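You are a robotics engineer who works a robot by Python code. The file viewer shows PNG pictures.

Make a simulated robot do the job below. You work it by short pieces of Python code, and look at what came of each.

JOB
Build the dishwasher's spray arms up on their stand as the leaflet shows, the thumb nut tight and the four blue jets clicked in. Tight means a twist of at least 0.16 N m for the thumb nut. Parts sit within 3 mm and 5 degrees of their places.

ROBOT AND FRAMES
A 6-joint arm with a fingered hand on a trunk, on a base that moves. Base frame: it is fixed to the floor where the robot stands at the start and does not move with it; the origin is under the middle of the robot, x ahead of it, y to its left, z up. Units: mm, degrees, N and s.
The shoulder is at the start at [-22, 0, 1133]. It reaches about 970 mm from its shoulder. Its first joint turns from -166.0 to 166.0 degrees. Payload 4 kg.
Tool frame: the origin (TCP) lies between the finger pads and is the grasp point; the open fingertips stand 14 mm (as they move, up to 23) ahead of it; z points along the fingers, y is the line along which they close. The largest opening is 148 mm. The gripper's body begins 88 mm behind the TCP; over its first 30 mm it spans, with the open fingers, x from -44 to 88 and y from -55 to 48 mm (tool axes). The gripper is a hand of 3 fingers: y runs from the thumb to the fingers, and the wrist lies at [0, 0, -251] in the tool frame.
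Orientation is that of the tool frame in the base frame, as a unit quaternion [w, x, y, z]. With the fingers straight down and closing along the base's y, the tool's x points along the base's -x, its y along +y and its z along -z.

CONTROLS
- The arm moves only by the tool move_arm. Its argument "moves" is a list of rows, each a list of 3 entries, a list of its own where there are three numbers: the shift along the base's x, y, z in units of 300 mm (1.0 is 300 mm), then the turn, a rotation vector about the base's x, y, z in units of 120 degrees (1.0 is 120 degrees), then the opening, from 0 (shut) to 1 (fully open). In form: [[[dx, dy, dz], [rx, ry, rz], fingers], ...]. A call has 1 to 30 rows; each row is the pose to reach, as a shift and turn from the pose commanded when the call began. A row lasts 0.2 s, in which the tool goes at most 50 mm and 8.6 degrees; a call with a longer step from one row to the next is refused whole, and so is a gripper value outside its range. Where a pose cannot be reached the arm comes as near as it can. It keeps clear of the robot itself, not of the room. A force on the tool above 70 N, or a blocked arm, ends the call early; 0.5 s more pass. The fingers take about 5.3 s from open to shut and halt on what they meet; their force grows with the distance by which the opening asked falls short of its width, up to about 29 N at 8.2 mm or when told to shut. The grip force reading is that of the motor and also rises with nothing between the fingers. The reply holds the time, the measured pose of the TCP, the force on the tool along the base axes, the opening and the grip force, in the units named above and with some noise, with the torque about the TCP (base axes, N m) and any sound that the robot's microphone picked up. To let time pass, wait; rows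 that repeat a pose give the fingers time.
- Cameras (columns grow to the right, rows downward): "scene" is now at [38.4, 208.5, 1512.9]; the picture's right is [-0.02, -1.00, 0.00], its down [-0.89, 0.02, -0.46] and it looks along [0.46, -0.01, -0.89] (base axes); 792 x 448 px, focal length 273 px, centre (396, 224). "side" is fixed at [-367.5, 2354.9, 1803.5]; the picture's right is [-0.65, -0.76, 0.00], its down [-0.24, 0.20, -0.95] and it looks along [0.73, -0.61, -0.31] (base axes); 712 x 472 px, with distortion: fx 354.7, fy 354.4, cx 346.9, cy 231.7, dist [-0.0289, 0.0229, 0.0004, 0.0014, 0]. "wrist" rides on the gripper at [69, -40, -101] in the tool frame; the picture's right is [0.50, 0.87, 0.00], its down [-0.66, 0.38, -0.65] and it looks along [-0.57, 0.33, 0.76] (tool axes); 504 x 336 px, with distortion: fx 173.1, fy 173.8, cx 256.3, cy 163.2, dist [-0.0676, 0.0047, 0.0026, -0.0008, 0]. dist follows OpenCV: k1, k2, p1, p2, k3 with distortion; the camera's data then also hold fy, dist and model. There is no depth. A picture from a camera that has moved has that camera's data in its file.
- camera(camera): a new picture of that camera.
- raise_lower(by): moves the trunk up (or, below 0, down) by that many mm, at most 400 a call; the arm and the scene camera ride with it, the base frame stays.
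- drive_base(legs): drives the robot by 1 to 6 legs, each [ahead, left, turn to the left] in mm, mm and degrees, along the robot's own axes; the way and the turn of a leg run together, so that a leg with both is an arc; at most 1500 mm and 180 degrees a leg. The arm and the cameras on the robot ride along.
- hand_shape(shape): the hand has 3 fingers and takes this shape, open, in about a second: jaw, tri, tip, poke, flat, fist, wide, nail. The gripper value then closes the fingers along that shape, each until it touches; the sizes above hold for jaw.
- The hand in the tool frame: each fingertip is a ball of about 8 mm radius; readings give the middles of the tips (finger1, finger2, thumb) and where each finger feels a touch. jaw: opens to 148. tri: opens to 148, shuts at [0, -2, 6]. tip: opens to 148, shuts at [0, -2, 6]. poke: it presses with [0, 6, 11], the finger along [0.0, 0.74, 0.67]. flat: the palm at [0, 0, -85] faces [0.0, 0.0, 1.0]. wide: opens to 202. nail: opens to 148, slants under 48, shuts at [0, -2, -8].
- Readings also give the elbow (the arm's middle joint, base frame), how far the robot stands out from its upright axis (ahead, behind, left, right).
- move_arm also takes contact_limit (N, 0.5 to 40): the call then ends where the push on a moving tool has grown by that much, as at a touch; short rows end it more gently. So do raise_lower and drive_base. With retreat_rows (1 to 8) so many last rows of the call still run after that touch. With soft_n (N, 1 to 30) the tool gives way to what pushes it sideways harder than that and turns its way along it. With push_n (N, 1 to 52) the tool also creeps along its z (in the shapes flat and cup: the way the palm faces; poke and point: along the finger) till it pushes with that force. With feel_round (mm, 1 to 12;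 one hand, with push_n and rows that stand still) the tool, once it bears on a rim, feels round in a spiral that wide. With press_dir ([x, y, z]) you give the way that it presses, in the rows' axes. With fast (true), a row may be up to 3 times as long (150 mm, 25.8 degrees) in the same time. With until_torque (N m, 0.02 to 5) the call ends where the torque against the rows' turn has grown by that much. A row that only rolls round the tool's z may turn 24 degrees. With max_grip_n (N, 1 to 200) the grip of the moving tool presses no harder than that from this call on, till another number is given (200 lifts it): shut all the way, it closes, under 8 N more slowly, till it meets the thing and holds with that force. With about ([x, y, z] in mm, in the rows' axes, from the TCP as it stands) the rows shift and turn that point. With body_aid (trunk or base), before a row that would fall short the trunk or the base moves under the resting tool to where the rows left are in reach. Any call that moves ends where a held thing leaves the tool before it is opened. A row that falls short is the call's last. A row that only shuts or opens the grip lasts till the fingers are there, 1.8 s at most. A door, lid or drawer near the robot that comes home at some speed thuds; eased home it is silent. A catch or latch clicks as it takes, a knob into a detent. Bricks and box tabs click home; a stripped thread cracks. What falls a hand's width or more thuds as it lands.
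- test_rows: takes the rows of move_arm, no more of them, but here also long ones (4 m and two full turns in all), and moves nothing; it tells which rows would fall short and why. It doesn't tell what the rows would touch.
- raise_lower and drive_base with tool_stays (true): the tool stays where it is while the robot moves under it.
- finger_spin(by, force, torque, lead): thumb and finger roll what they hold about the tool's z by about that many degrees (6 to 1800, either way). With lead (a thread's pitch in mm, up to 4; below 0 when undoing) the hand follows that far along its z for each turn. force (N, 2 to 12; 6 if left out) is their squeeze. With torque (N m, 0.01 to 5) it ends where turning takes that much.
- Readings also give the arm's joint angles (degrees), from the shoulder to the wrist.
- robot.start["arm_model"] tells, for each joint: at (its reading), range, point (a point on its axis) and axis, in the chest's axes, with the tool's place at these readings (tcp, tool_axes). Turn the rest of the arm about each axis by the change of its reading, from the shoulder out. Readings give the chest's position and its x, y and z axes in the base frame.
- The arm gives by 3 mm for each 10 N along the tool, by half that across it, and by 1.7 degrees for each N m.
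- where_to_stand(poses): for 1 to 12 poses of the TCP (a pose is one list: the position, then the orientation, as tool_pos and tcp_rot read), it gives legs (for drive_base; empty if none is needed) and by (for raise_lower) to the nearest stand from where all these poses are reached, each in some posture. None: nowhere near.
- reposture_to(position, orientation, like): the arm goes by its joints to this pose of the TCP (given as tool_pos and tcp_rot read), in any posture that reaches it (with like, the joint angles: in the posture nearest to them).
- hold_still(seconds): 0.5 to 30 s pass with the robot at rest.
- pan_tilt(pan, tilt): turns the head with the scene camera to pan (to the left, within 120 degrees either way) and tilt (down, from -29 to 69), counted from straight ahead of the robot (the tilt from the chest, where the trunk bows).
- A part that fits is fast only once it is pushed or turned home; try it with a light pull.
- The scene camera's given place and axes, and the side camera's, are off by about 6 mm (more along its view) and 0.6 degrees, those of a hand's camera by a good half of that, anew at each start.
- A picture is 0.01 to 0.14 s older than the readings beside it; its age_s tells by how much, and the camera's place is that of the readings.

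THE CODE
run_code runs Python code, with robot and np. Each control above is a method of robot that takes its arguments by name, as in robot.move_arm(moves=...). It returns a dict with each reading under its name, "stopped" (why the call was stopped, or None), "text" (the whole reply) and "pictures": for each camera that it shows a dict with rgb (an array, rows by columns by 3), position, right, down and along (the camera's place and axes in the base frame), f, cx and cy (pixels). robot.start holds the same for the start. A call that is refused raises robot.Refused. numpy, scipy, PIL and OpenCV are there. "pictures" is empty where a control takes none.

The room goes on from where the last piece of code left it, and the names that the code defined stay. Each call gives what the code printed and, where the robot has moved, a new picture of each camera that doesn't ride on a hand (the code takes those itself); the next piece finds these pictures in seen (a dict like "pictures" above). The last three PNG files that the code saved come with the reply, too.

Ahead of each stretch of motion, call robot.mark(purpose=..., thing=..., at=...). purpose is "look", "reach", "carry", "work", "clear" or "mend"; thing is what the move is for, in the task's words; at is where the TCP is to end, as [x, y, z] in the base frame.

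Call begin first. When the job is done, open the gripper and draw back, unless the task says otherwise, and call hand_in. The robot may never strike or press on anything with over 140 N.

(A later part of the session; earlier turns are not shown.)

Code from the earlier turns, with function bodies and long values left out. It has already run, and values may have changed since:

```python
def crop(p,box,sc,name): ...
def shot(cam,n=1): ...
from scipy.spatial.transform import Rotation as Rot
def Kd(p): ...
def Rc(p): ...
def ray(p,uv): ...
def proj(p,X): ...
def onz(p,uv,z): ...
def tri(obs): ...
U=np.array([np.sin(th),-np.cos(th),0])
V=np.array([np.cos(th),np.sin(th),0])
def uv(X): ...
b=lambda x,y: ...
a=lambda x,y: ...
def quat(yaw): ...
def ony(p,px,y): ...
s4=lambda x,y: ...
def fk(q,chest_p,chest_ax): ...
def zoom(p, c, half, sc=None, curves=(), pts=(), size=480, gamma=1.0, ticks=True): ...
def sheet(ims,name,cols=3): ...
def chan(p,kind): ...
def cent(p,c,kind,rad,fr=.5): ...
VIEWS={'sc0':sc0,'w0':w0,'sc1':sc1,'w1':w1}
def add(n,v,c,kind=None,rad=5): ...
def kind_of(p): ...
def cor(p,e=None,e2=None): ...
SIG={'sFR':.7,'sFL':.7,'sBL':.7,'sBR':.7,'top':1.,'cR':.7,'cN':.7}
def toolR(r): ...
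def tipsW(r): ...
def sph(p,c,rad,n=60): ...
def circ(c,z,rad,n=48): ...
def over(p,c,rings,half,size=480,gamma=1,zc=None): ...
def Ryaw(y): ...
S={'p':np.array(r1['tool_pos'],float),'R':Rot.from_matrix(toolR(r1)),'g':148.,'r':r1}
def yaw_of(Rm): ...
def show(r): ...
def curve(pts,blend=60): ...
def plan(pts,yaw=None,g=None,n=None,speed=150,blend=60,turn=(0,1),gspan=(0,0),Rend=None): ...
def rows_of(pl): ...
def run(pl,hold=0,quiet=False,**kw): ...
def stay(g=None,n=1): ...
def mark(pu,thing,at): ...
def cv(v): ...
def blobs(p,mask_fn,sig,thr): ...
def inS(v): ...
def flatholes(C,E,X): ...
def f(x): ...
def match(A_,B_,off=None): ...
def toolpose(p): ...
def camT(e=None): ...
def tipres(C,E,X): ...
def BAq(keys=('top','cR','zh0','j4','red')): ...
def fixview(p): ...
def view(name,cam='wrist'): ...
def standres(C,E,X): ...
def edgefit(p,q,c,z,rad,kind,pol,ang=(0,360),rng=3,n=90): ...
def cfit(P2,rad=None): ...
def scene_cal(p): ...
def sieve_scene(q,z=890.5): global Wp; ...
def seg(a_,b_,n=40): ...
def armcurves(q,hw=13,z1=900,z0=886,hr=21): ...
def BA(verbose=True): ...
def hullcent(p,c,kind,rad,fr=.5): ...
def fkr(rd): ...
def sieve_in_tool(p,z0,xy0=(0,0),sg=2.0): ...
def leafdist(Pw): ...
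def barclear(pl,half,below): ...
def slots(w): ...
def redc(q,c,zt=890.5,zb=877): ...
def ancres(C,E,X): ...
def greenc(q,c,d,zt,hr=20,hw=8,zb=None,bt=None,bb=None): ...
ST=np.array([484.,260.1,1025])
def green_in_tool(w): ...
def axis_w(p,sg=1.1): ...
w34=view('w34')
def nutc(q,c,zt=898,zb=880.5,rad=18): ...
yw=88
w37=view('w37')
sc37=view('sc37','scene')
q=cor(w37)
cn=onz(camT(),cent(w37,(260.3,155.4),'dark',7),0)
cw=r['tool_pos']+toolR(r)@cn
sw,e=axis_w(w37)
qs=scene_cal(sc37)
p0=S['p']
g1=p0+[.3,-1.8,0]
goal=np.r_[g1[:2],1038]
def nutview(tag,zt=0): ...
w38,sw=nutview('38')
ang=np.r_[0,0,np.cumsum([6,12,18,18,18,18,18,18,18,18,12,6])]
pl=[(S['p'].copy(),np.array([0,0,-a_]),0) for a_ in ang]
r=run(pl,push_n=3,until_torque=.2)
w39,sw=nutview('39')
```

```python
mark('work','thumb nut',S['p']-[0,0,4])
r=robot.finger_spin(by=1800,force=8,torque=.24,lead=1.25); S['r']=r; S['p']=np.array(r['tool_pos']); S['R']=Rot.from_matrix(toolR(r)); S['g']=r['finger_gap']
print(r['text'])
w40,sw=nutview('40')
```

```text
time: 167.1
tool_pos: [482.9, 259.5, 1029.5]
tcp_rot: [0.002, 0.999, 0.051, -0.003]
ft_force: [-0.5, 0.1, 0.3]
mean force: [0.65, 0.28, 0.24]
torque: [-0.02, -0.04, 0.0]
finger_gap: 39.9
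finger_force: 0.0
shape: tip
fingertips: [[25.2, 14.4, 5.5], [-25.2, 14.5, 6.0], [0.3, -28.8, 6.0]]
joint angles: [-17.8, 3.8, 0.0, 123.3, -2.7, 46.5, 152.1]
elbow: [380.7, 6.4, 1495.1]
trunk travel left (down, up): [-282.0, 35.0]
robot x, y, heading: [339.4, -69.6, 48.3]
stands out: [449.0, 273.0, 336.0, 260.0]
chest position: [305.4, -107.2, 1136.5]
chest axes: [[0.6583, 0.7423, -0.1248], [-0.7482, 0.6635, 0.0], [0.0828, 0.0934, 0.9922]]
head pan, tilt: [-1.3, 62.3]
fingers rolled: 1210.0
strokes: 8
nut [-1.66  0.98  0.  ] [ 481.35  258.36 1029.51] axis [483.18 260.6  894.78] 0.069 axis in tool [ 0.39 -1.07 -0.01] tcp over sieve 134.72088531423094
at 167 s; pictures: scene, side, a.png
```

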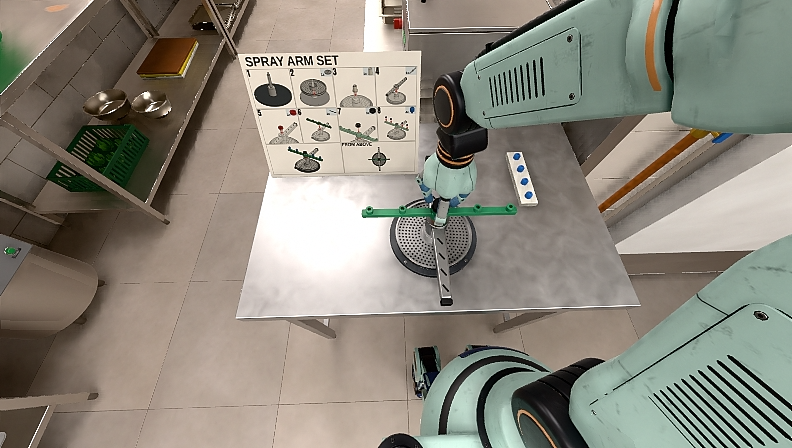

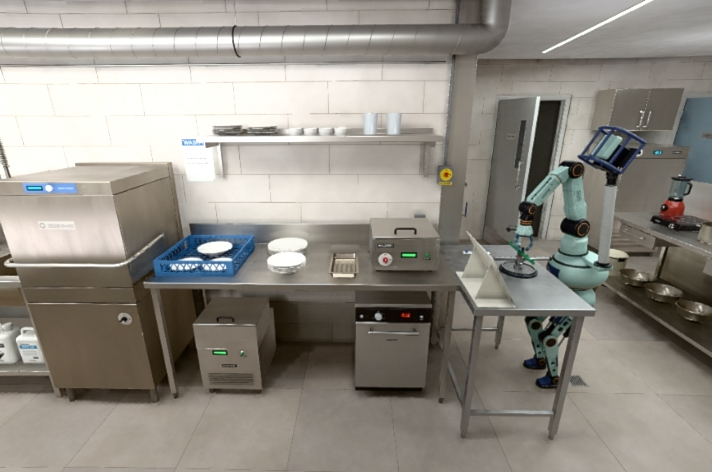

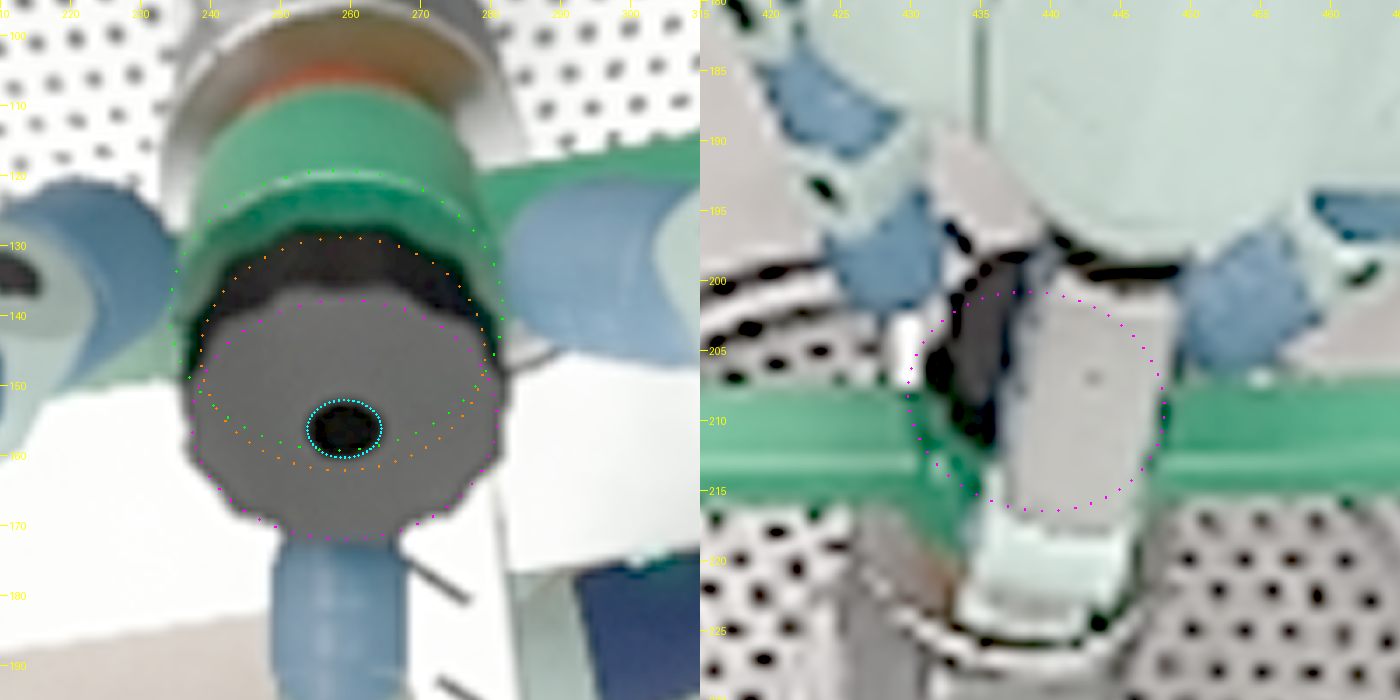

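```python
print(r['stopped']); print({k:v for k,v in r.items() if k not in ('text','pictures')}); print(yaw_of(toolR(r)))
def nuttop(w):
    sw,_=axis_w(w); q=cor(w); c=cent(w,(259.5,155.7),'dark',7)
    zs=np.arange(1020,1050,.1); d_=[np.linalg.norm(onz(q,c,z)[:2]-sw[:2]) for z in zs]; return zs[np.argmin(d_)]-sw[2]+895.7,min(d_)
print([nuttop(w) for w in (w38,w39,w40)])
```

```text
None
{'stopped': None, 'time': 167.1, 'tool_pos': [482.9, 259.5, 1029.5], 'tcp_rot': [0.002, 0.999, 0.051, -0.003], 'ft_force': [-0.5, 0.1, 0.3], 'mean force': [0.65, 0.28, 0.24], 'torque': [-0.02, -0.04, 0.0], 'finger_gap': 39.9, 'finger_force': 0.0, 'shape': 'tip', 'fingertips': [[25.2, 14.4, 5.5], [-25.2, 14.5, 6.0], [0.3, -28.8, 6.0]], 'joint angles': [-17.8, 3.8, 0.0, 123.3, -2.7, 46.5, 152.1], 'elbow': [380.7, 6.4, 1495.1], 'trunk travel left (down, up)': [-282.0, 35.0], 'robot x, y, heading': [339.4, -69.6, 48.3], 'stands out': [449.0, 273.0, 336.0, 260.0], 'chest position': [305.4, -107.2, 1136.5], 'chest axes': [[0.6583, 0.7423, -0.1248], [-0.7482, 0.6635, 0.0], [0.0828, 0.0934, 0.9922]], 'head pan, tilt': [-1.3, 62.3], 'fingers rolled': 1210.0, 'strokes': 8}
[137.35   0.33  -0.25]
[(np.float64(1038.7631483813307), np.float64(0.22573038374440496)), (np.float64(1038.5543391003876), np.float64(0.7028742288056107)), (np.float64(1033.920885314234), np.float64(0.6568012467699461))]
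at 167 s; pictures: none, as the robot has not moved
```

```python
mark('work','thumb nut',[484,260,1032])
d_=np.r_[sw[:2]-S['p'][:2],3.5]
ang=np.cumsum([10,20,23,23,23,20,11])
r=run([(S['p']+d_*min(1,(i+1)/1.),np.array([0,0,8.]),S['g']) for i in range(1)]+[(S['p']+d_,np.array([0,0,8+a_]),S['g']) for a_ in ang])
r=robot.finger_spin(by=720,force=8,torque=.24,lead=1.0); S['r']=r; S['p']=np.array(r['tool_pos']); S['R']=Rot.from_matrix(toolR(r)); S['g']=r['finger_gap']
print(r['stopped']); print(r['text'])
w41,sw=nutview('41'); print(nuttop(w41))
```

```text
t 169.2 pos [483.8, 262.1, 1033.5] cmd [ 483.18  260.6  1033.  ] ypr [-84.39  -0.36   0.  ] F [0.8, 0.3, 0.1] T [-0.01, 0.0, -0.03] gap 38.8 grip 0.0 tips [[25.2, 14.4, 5.5], [-23.6, 14.2, 6.1], [-0.2, -28.7, 6.2]]
   stopped: None {"joints allow a turn about the tool's z of": [150.0, -180.0]}
the twist at the wrist rose to the torque asked for
time: 182.0
tool_pos: [483.2, 261.6, 1033.9]
tcp_rot: [0.002, 0.496, 0.869, 0.002]
ft_force: [-0.8, -0.1, 0.6]
mean force: [0.36, -0.01, 0.38]
torque: [0.03, -0.03, -0.02]
finger_gap: 38.2
finger_force: 0.0
shape: tip
fingertips: [[23.3, 13.0, 6.0], [-22.4, 14.5, 5.9], [0.0, -26.6, 5.3]]
joint angles: [-18.2, 3.4, 0.0, 123.4, -3.5, 46.3, 38.4]
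elbow: [378.2, 3.3, 1495.5]
trunk travel left (down, up): [-282.0, 35.0]
robot x, y, heading: [339.5, -69.6, 48.3]
stands out: [398.0, 273.0, 336.0, 260.0]
chest position: [305.4, -107.2, 1136.5]
chest axes: [[0.6583, 0.7423, -0.1248], [-0.7482, 0.6635, 0.0], [0.0828, 0.0933, 0.9922]]
head pan, tilt: [-1.3, 62.3]
fingers rolled: 55.0
strokes: 2
stopped: the twist at the wrist rose to the torque asked for
nut [-1.56  0.58  0.  ] [ 484.5   260.55 1033.91] axis [483.38 260.63 896.4 ] 0.069 axis in tool [-0.92 -0.34 -0.  ] tcp over sieve 137.50023276959507
(np.float64(1034.5002327695984), np.float64(0.4515574347529612))
at 182 s; pictures: scene, side, a.png
```

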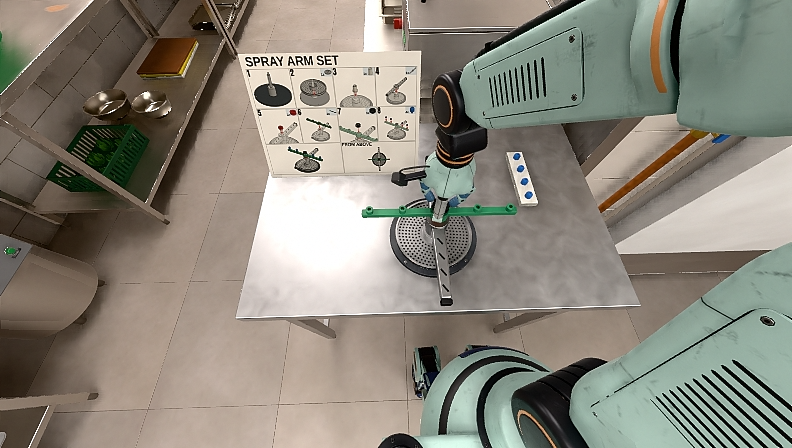

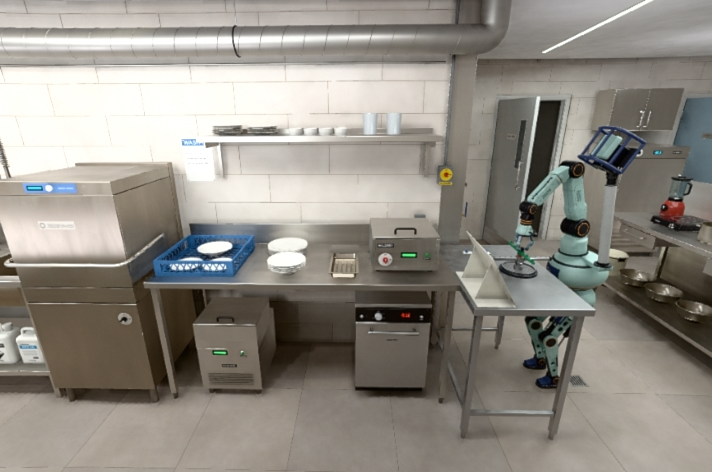

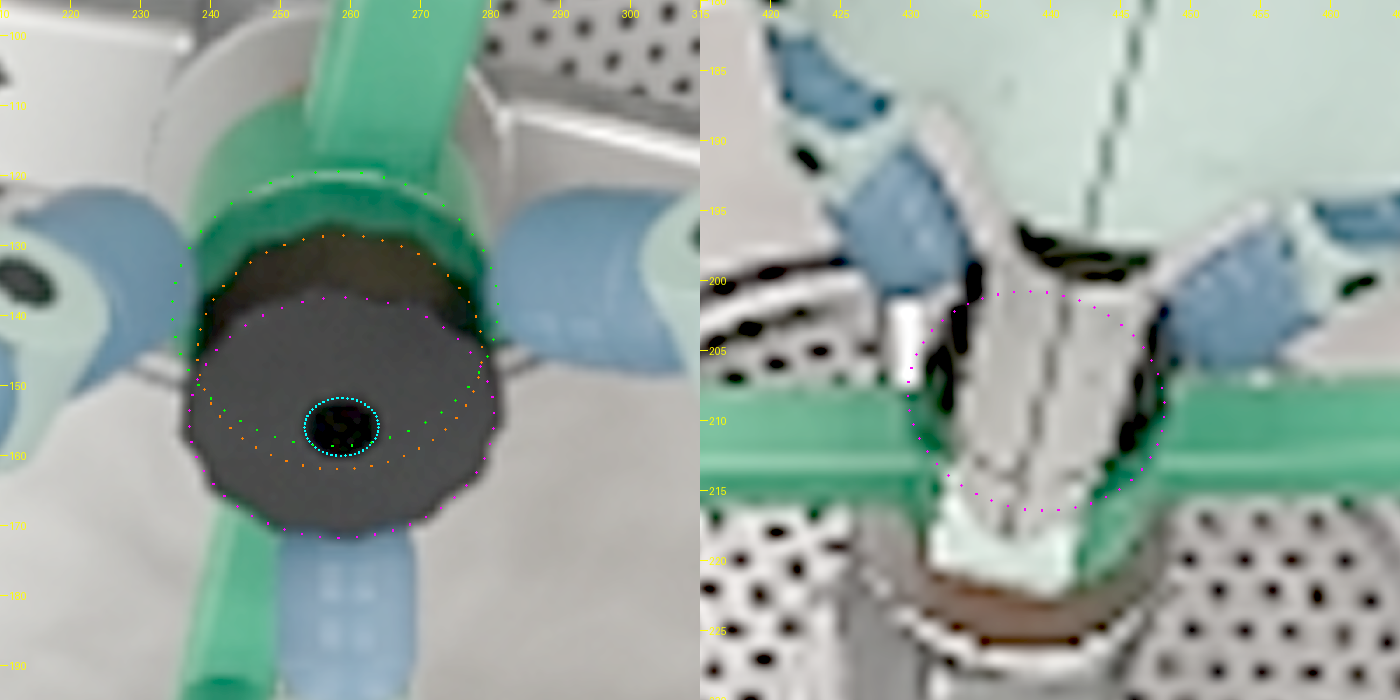

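```python
add('t4','w8',(397,59.7),'dark',4); add('t3','w8',(356,114),'dark',3.5); add('t1','w8',(301.7,184),'dark',2.5)
add('t2','w14',(100.7,142.3),'dark',3); add('t3','w14',(50.7,123),'dark',3)
add('t4','w17',(52.8,64.2)); add('t3','w17',(56,92)); SIG['t4']=.5; SIG['t3']=.4
VIEWS['w34']=w34
add('j4','w34',(461,134),'blue',20); add('j3','w34',(415,162),'blue',17); add('t4','w34',(469.3,140.7),'dark',3); add('t3','w34',(421,168.3),'dark',3)
X,E=BAq(('j1','j2','j3','j4','t3','t4'))
def jetc(q,c,prof=((894.5,9.5),(904,9.5),(910.5,5))): return [proj(q,circ(c,z,r_,60)) for z,r_ in prof]
def trayc(q,zt=894.5):
    c=(X['j1']+X['j4'])/2; o=np.r_[c[:2],0]; return [proj(q,np.vstack([seg(o+sg*20*U-88*V+[0,0,z],o+sg*20*U+88*V+[0,0,z],90) for sg in (-1,1)]+[seg(o-20*U-88*V+[0,0,z],o+20*U-88*V+[0,0,z],20)])) for z in (zt,880.5)]
sheet([zoom(VIEWS[v],proj(cv(v),X[j]),h_,size=560,gamma=.7,curves=jetc(cv(v),X[j])+trayc(cv(v))) for v,j,h_ in [('w8','j4',42),('w8','j3',30),('w8','j1',20),('w14','j2',25),('w34','j4',40),('w2','j4',22)]],'a.png')
```

```text
cost 28.2931744049663 408
{'scene': array([-2.77, -4.95,  1.47,  0.17,  0.17,  0.39]), 'wrist': array([-2.58,  1.01, -1.97,  0.05,  0.16, -0.09])} {'scene': array([1.96, 1.74, 1.67, 0.12, 0.14, 0.11]), 'wrist': array([0.57, 0.61, 0.56, 0.1 , 0.1 , 0.1 ])}
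j1 [842.08 261.1  901.89] [457.67 753.53 901.89] [0.86 0.84 0.98]
j2 [812.35 227.48 902.  ] [457.69 708.65 902.  ] [0.81 0.77 0.96]
j3 [782.43 193.71 901.83] [457.65 663.53 901.83] [0.76 0.73 0.94]
j4 [752.47 159.97 901.83] [457.57 618.41 901.83] [0.77 0.7  0.92]
t3 [782.82 193.99 911.12] [457.76 664.   911.12] [0.78 0.77 0.95]
t4 [752.56 160.43 910.81] [457.33 618.82 910.81] [0.85 0.74 0.99]
at 182 s; pictures: a.png
```

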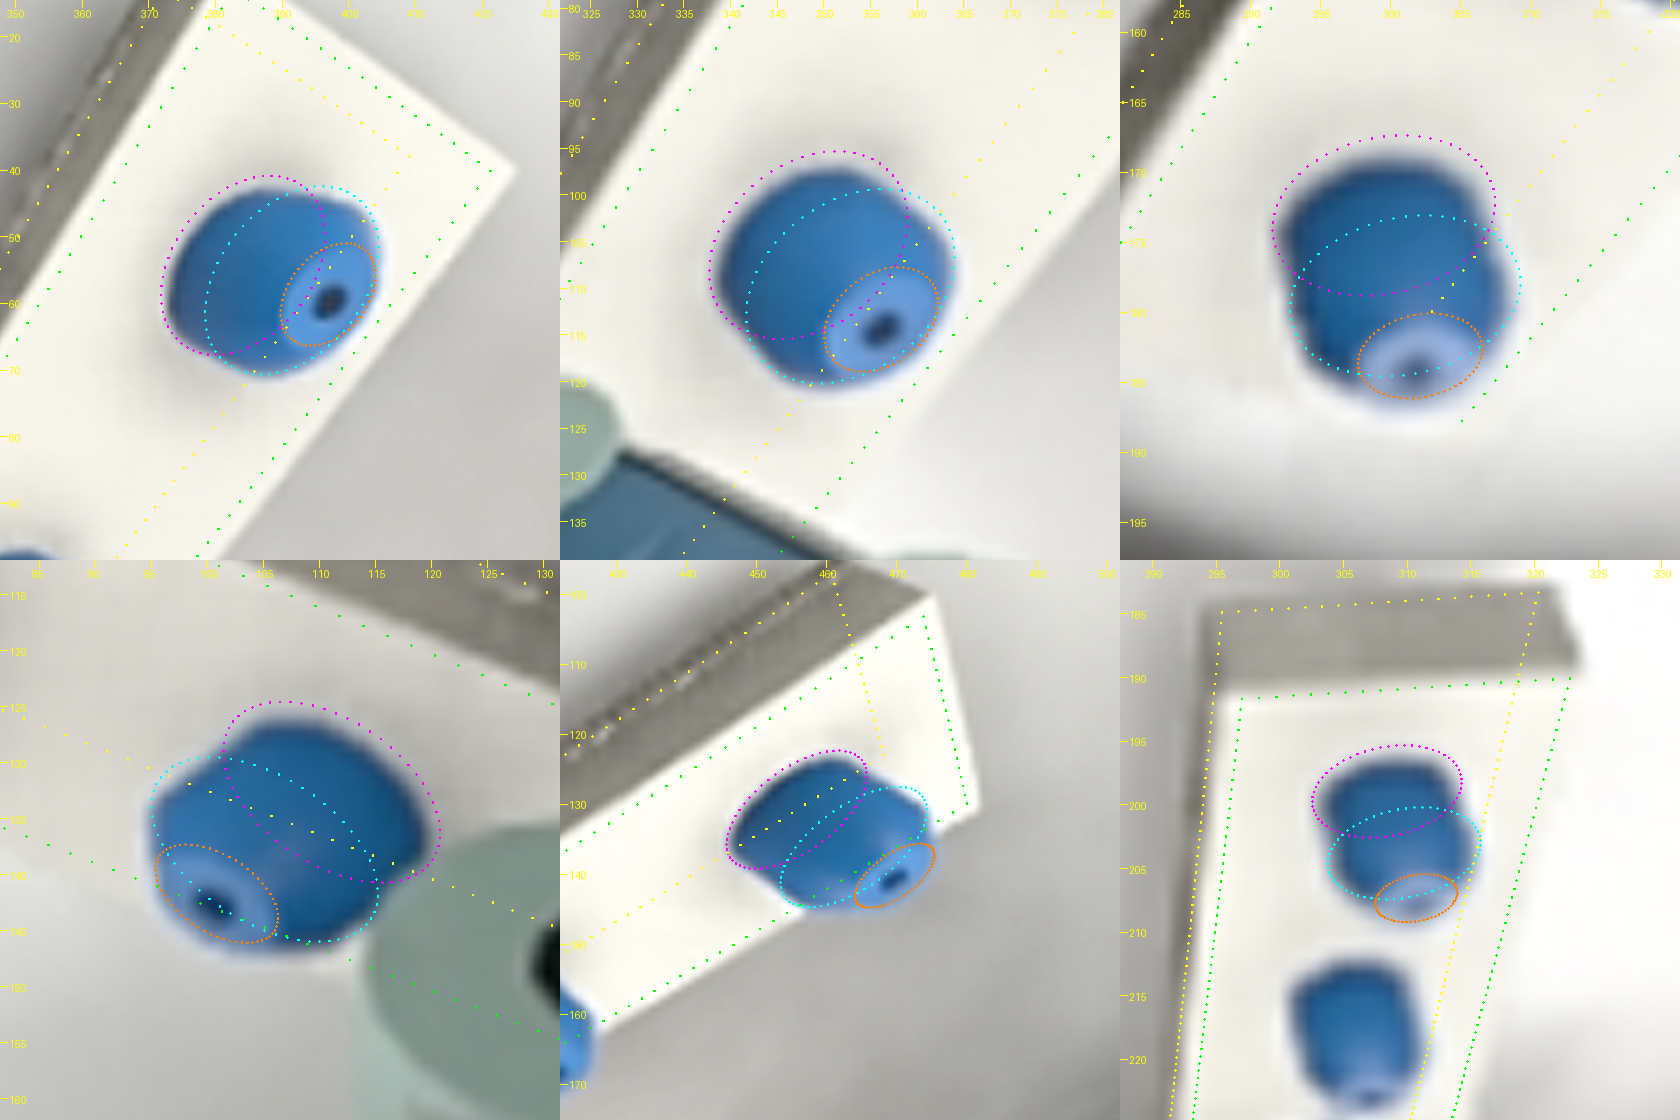

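```python
def jet_top(w,guess):
    q=cor(w); c=cent(w,hullcent(w,proj(q,guess-[0,0,9]),'blue',20)+proj(q,guess)-proj(q,guess-[0,0,9]),'darkG',3.5); return c
def to_jet(j,first=False):
    p0=S['p']; goal=np.r_[X[j][:2],934]
    pl=plan([[p0[0],p0[1],1075],[goal[0],goal[1],1060],goal],yaw=-30,g=30,gspan=(.3,.6),blend=[18,115],speed=170,turn=(.12,.9))
    mark('reach','blue jet',np.r_[goal[:2],909])
    r=run(pl,hold=1); w=view('wj'); q=cor(w); J=onz(q,hullcent(w,proj(q,X[j]),'blue',20),901.9); print('jet',J,'expected',X[j])
    sc=view('scj','scene')
    sheet([zoom(w,(258,125),60,size=700,curves=jetc(q,J,((894.5,9),(905.5,9),(911,5.3)))),zoom(sc,(440,215),(90,80),size=790)],'a.png')
    return J
mark('clear','thumb nut',S['p']+[0,0,35])
r=run(stay(44),quiet=True)
J=to_jet('j1')
def sockets(sc):
    qs=scene_cal(sc); out=np.array([onz(qs,cent(sc,c,'darkG',3),1020) for c in [(369,208.3),(402,207.7),(477.5,206.6),(510.3,206)]]); return out
SK=sockets(VIEWS['scj']); print(np.array([uv(x) for x in SK]),uv(ST))
```

```text
t 187.3 pos [841.9, 260.6, 933.6] cmd [842.08 261.1  934.  ] ypr [-29.86   0.23  -0.04] F [0.7, 1.0, -0.1] T [0.01, 0.0, 0.01] gap 31.2 grip 0.1 tips [[20.8, 11.0, 5.8], [-20.1, 11.5, 5.6], [0.0, -23.0, 4.5]]
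   stopped: None {"joints allow a turn about the tool's z of": [240.0, -90.0]}
jet [843.07 261.98 901.9 ] expected [842.08 261.1  901.89]
[[  41.02  516.46 1020.  ]
 [ 110.87  516.29 1020.  ]
 [ 271.16  514.09 1020.  ]
 [ 340.91  513.48 1020.  ]] [ 190.15  515.51 1025.  ]
at 187 s; pictures: scene, side, a.png
```

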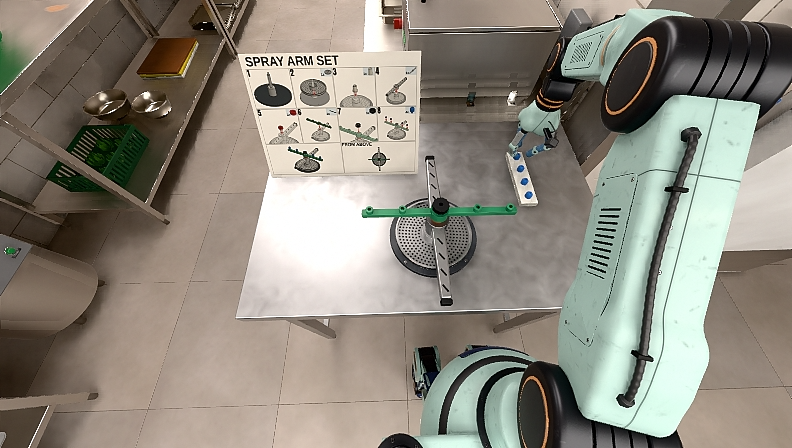

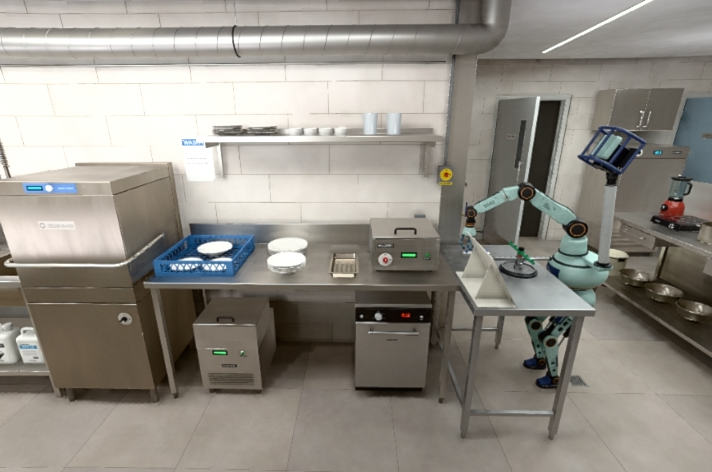

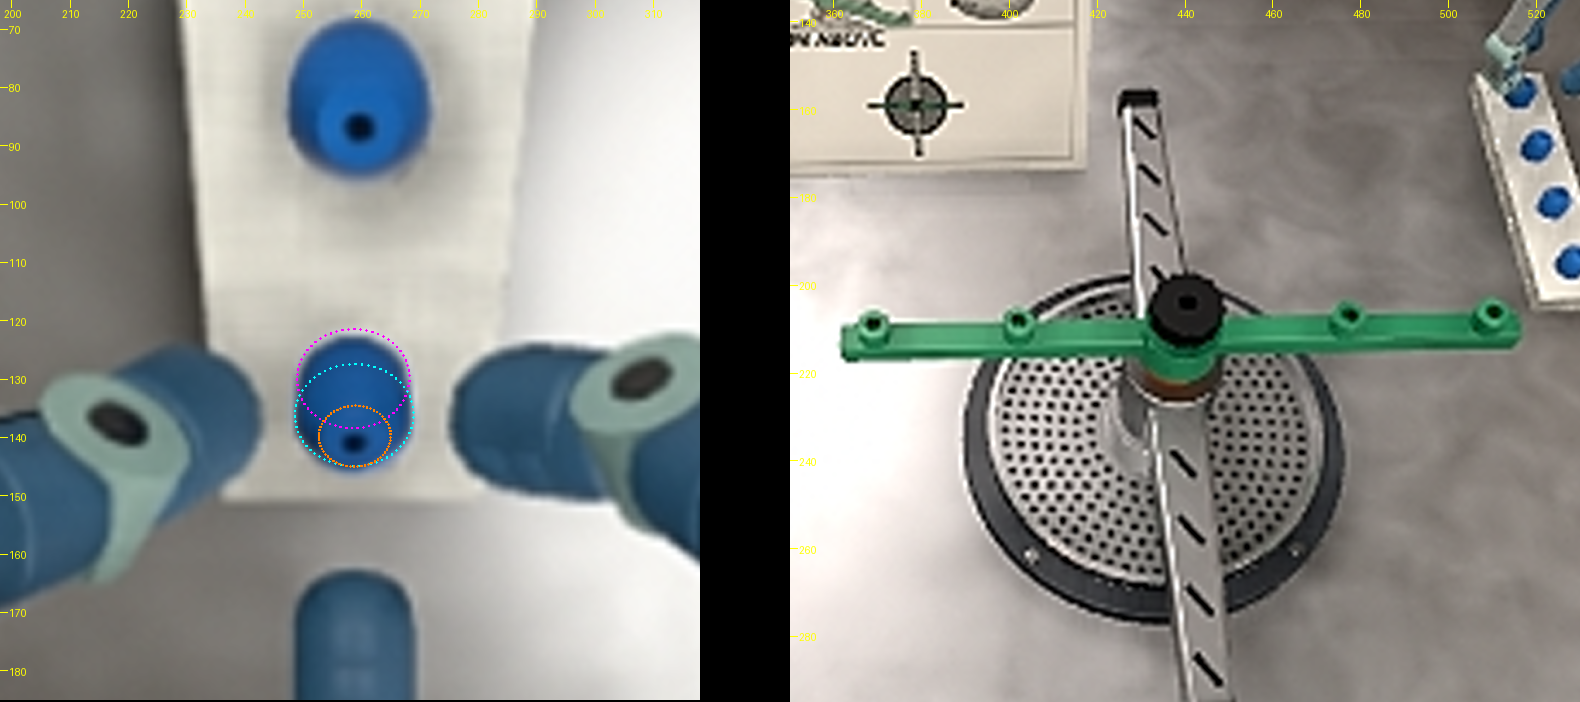

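```python
JP=((0,9),(11,9),(16.5,5.3))
def grip_jet(J,force=14):
    r=S['r']; w=VIEWS['wj']; q=cor(w); T_=onz(q,cent(w,proj(q,np.r_[J[:2],911]),'darkG',3.5),911); print('top',T_)
    goal=S['p']+(np.r_[T_[:2],907.5]-toolR(r)@[1,.5,0]-r['tool_pos'])
    mark('reach','blue jet',goal+[0,0,2])
    r=run(plan([goal],n=7),contact_limit=2.8)
    if r['stopped']: S['p']=np.r_[goal[:2],S['p'][2]]; S['R']=Ryaw(-30)
    w=view('wk'); c=cent(w,proj(cor(w),T_),'darkG',4); chk=toolR(r).T@(onz(cor(w),c,911)-r['tool_pos']); print('chk',chk,c)
    if np.linalg.norm(chk[:2]-[1,.5])<3.5 and r['tool_pos'][2]<912:
        r=run(stay(0,2),max_grip_n=force)
    w2_=view('wl'); print(cent(w2_,c,'darkG',4))
    sheet([zoom(x,(259,150),40,size=700,curves=jetc(cor(x),T_,[(894.5+z,r_) for z,r_ in JP])) for x in (w,w2_)],'a.png')
grip_jet(J)
```

```text
top [843.93 262.7  911.  ]
t 189.4 pos [844.2, 263.0, 910.0] cmd [844.2 263.  910. ] ypr [-29.86   0.11  -0.02] F [-0.2, 0.2, 0.2] T [0.04, -0.01, 0.04] gap 31.3 grip 0.0 tips [[20.8, 11.0, 5.8], [-20.1, 11.5, 5.6], [0.0, -23.0, 4.5]]
   stopped: stopped in row 7: the force on the tool changed by as much as was asked; the commanded pose now lies on the row's line, as far along as the tool got {'touch': [[18.0, 13.2, 15.4], None, None], "joints allow a turn about the tool's z of": [240.0, -90.0], 'stopped in row 7': "the force on the tool changed by as much as was asked; the commanded pose now lies on the row's line, as far along as the tool got"}
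chk [ 0.96  0.62 -1.  ] [260.66 154.65]
t 190.7 pos [844.1, 262.9, 909.7] cmd [845.22 263.04 910.  ] ypr [-29.86   0.11  -0.02] F [-0.6, 0.3, 0.5] T [0.02, -0.07, -0.02] gap 15.7 grip 14.1 tips [[12.5, 6.7, 5.5], [-12.9, 7.2, 5.1], [0.2, -13.7, 5.3]]
   stopped: None {'mean force': [-0.34, 0.08, 0.88], 'touch': [[8.5, 4.8, 4.8], [-7.4, 5.2, 4.7], [0.1, -8.7, 4.3]], "joints allow a turn about the tool's z of": [240.0, -90.0]}
[259.2  156.36]
at 191 s; pictures: scene, side, a.png
```

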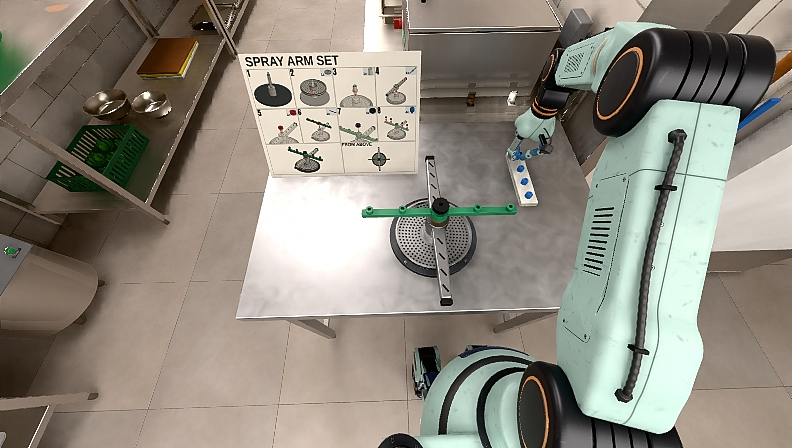

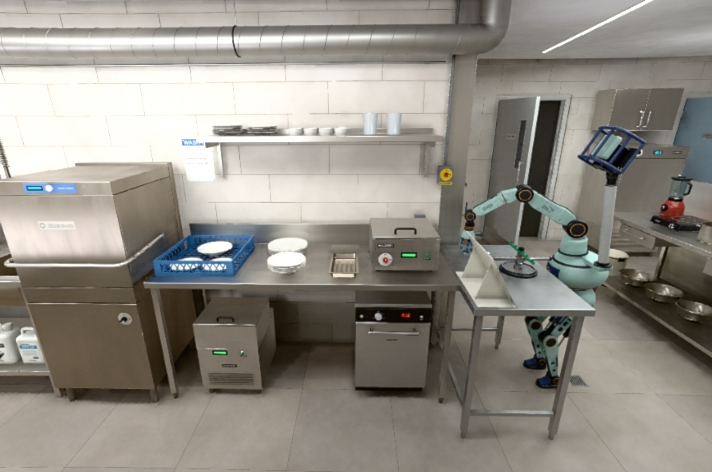

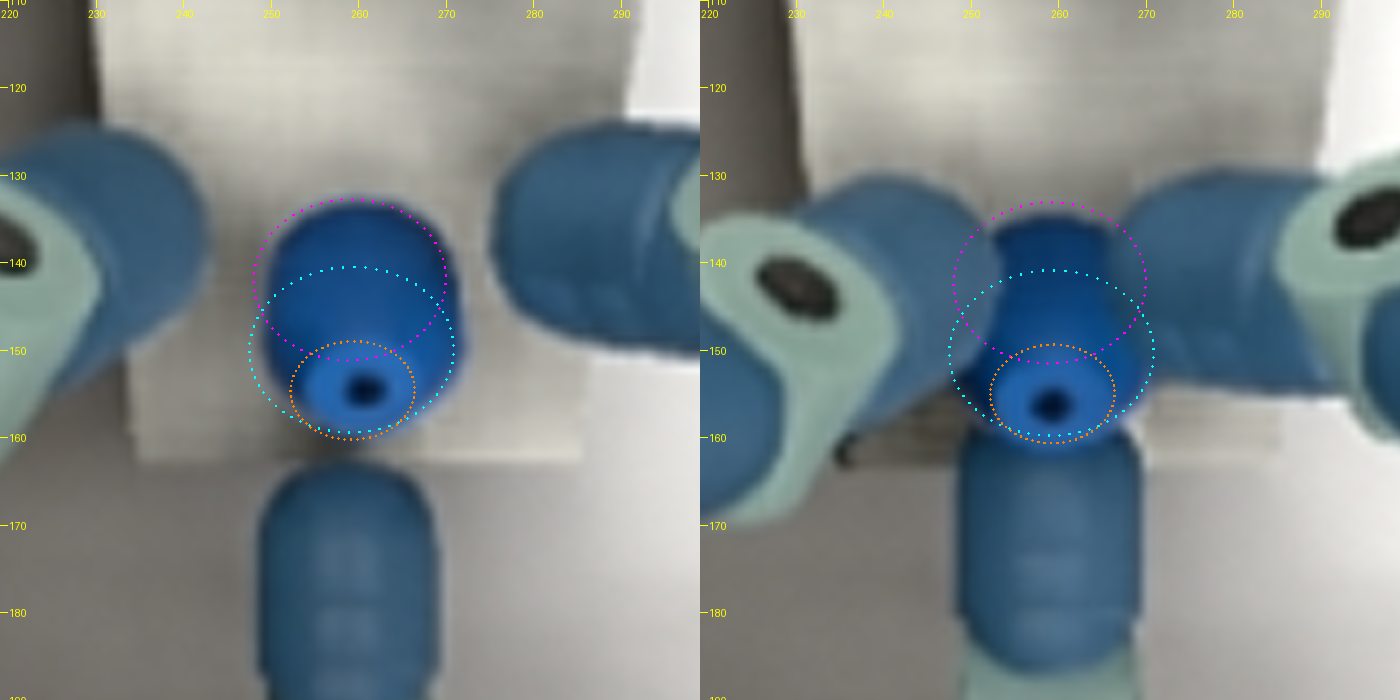

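```python
def look_sock(k,hz=None):
    r=S['r']; w=view('wm'); sc=view('scm','scene'); q=cor(w); qs=scene_cal(sc)
    c=cent(w,(259.2,156.3),'darkG',4); cj=onz(camT(),c,-1.7); cw=r['tool_pos']+toolR(r)@cj
    print('jet px',c,'tool',cj,'uv',uv(cw))
    sheet([zoom(w,(259,138),32,size=750,gamma=.7,curves=jetc(q,cw,[(cw[2]-16.5+z,r_) for z,r_ in JP]+[(cw[2]-26.5,4)])+[proj(q,circ(SK[k],1020,4.3)),proj(q,circ(SK[k],1020,8))]),
           zoom(sc,proj(qs,SK[k]+[0,0,15]),22,size=750,gamma=.7,curves=jetc(qs,cw,[(cw[2]-16.5+z,r_) for z,r_ in JP]+[(cw[2]-26.5,4)])+[proj(qs,circ(SK[k],1020,4.3))])],'a.png')
    return cw
def carry_jet(k):
    p0=S['p']; cj=onz(camT(),cent(VIEWS['wl'],(259.2,156.3),'darkG',4),-1.7); goal=np.r_[SK[k][:2]-Ryaw(-30).apply(cj)[:2],1058]
    pl=plan([[p0[0],p0[1],1070],[goal[0],goal[1],1082],goal],yaw=-30,blend=[125,22],speed=140)
    mark('carry','blue jet',np.r_[goal[:2],1035])
    run(pl,hold=1)
    return look_sock(k)
cw=carry_jet(2)
```

```text
t 194.2 pos [543.2, 204.6, 1057.7] cmd [ 543.32  205.   1058.  ] ypr [-29.86   0.11  -0.02] F [0.5, 0.6, -0.5] T [0.01, 0.01, 0.01] gap 15.7 grip 14.1 tips [[12.5, 6.7, 5.5], [-12.9, 7.2, 5.1], [0.2, -13.7, 5.3]]
   stopped: None {'touch': [[7.6, 4.4, 5.0], [-6.9, 5.2, 4.9], [-0.1, -9.3, 4.3]], "joints allow a turn about the tool's z of": [220.0, -110.0]}
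jet px [259.21 156.5 ] tool [-0.62  0.29 -1.7 ] uv [ 271.32  513.85 1059.4 ]
at 194 s; pictures: scene, side, a.png
```

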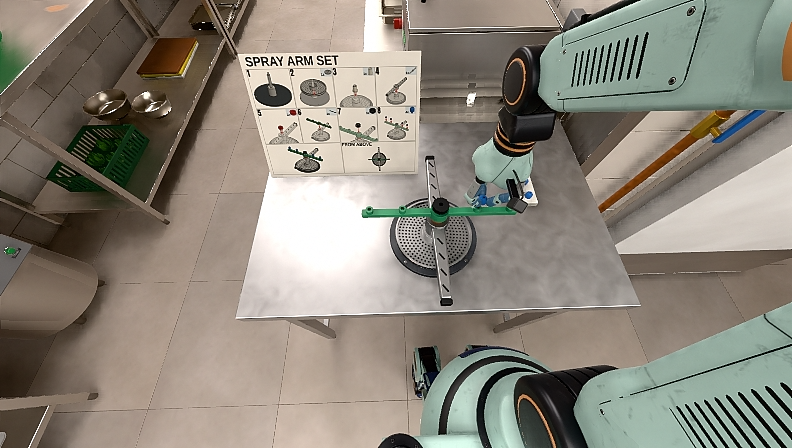

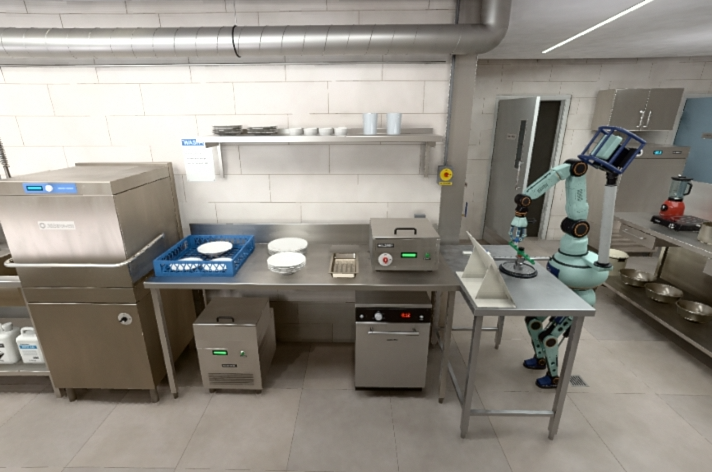

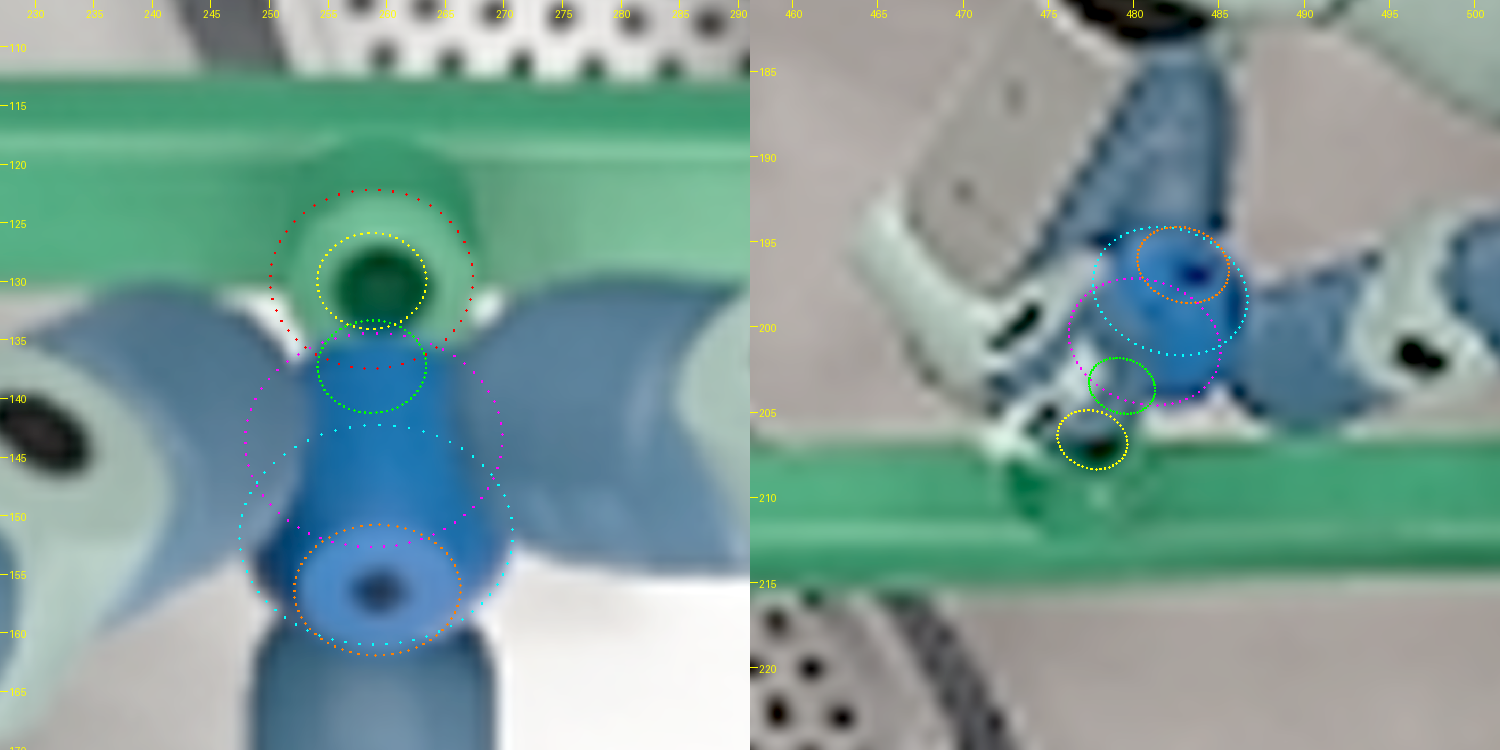

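```python
def jet_state():
    r=S['r']; w=view('wn'); sc=view('scn','scene'); q=cor(w); qs=scene_cal(sc)
    c=cent(w,(259.2,157),'darkG',4); print('jet px',c)
    sheet([zoom(w,(259,142),32,size=700,gamma=.7),zoom(sc,(440,208),(85,60),size=990,pts=[proj(qs,x) for x in SK])],'a.png')
def insert(du,dv):
    p0=S['p']; g1=p0+du*U+dv*V; goal=np.r_[g1[:2],1034]
    mark('carry','blue jet',goal)
    r=run(plan([np.r_[g1[:2],1052],goal],n=10,blend=3),contact_limit=4)
    if r['stopped']: S['p']=np.r_[goal[:2],S['p'][2]]; S['R']=Ryaw(-30)
    jet_state()
insert(-1.1,1.1)
```

```text
t 196.7 pos [542.5, 205.5, 1034.4] cmd [ 543.22  206.55 1034.  ] ypr [-29.86   0.11  -0.02] F [0.0, -0.8, 0.1] T [0.02, -0.01, 0.0] gap 15.8 grip 14.0 tips [[12.5, 6.7, 5.5], [-12.9, 7.2, 5.1], [0.2, -13.7, 5.3]]
   stopped: None {'touch': [[8.0, 5.1, 5.1], [-8.4, 4.6, 4.8], [-0.4, -8.9, 4.8]], "joints allow a turn about the tool's z of": [220.0, -110.0]}
jet px [258.94 156.43]
at 197 s; pictures: scene, side, a.png
```

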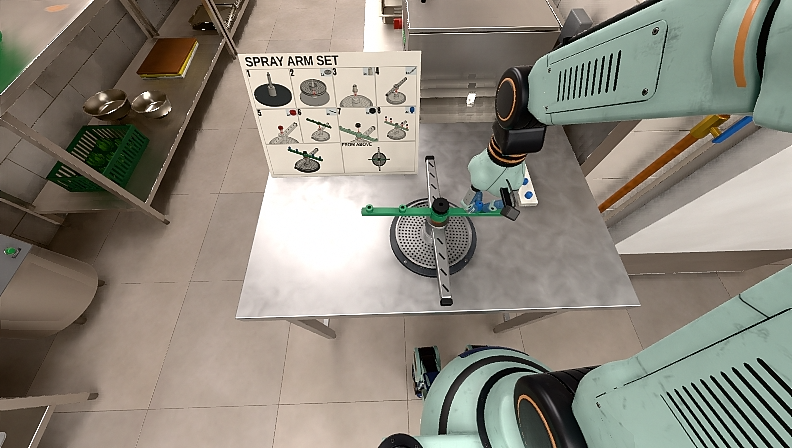

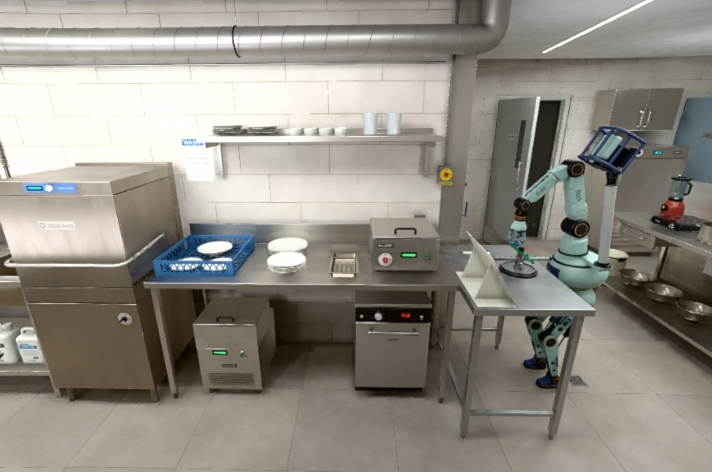

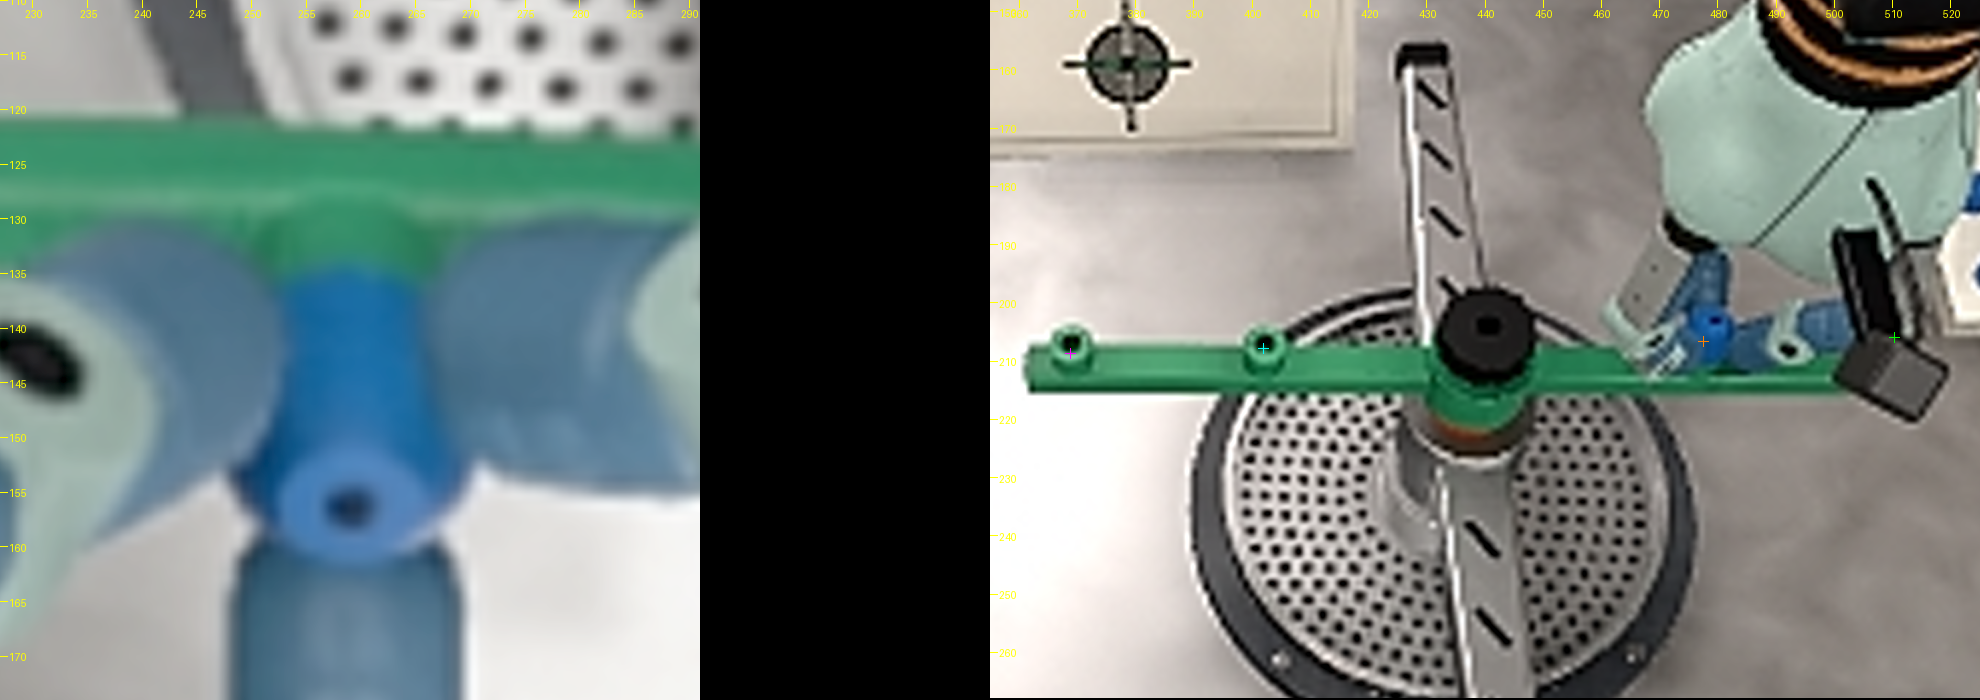

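```python
def press(dz,lim,n=7):
    p0=S['p'].copy(); mark('work','blue jet',p0-[0,0,dz])
    r=run([(p0-[0,0,dz*(i+1)/n],np.zeros(3),0) for i in range(n)],contact_limit=lim)
    if r['stopped']: S['p']=np.r_[p0[:2],S['p'][2]]; S['R']=Ryaw(-30)
    return r
r=press(8,16); print(r['text'])
jet_state()
```

```text
t 198.6 pos [543.4, 205.4, 1028.5] cmd [ 543.22  206.55 1026.  ] ypr [-29.86   0.04   0.23] F [2.6, -2.3, 10.0] T [0.0, -0.01, 0.02] gap 17.2 grip 14.4 tips [[12.0, 5.7, 3.9], [-11.5, 5.8, 5.4], [0.1, -14.6, 3.6]]
   stopped: None {'touch': [[6.9, 3.4, 5.0], [-8.0, 3.6, 5.6], [-0.2, -10.0, 5.5]], "joints allow a turn about the tool's z of": [220.0, -110.0], 'heard': 'snap'}
time: 198.6
tool_pos: [543.4, 205.4, 1028.5]
tcp_rot: [0.0, -0.162, 0.987, 0.002]
ft_force: [2.6, -2.3, 10.0]
torque: [0.0, -0.01, 0.02]
finger_gap: 17.2
finger_force: 14.4
shape: tip
fingertips: [[12.0, 5.7, 3.9], [-11.5, 5.8, 5.4], [0.1, -14.6, 3.6]]
touch: [[6.9, 3.4, 5.0], [-8.0, 3.6, 5.6], [-0.2, -10.0, 5.5]]
joint angles: [-5.0, 1.4, 0.0, 126.5, -0.8, 44.9, -54.6]
elbow: [383.2, -13.8, 1497.9]
joints allow a turn about the tool's z of: [220.0, -110.0]
trunk travel left (down, up): [-282.0, 35.0]
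robot x, y, heading: [339.5, -69.7, 48.3]
stands out: [399.0, 273.0, 335.0, 260.0]
chest position: [304.9, -108.5, 1136.4]
chest axes: [[0.6584, 0.7424, -0.1243], [-0.7481, 0.6636, 0.0003], [0.0827, 0.0928, 0.9922]]
head pan, tilt: [-1.3, 62.3]
heard: snap
jet px [256.96 157.22]
at 199 s; pictures: scene, side, a.png
```

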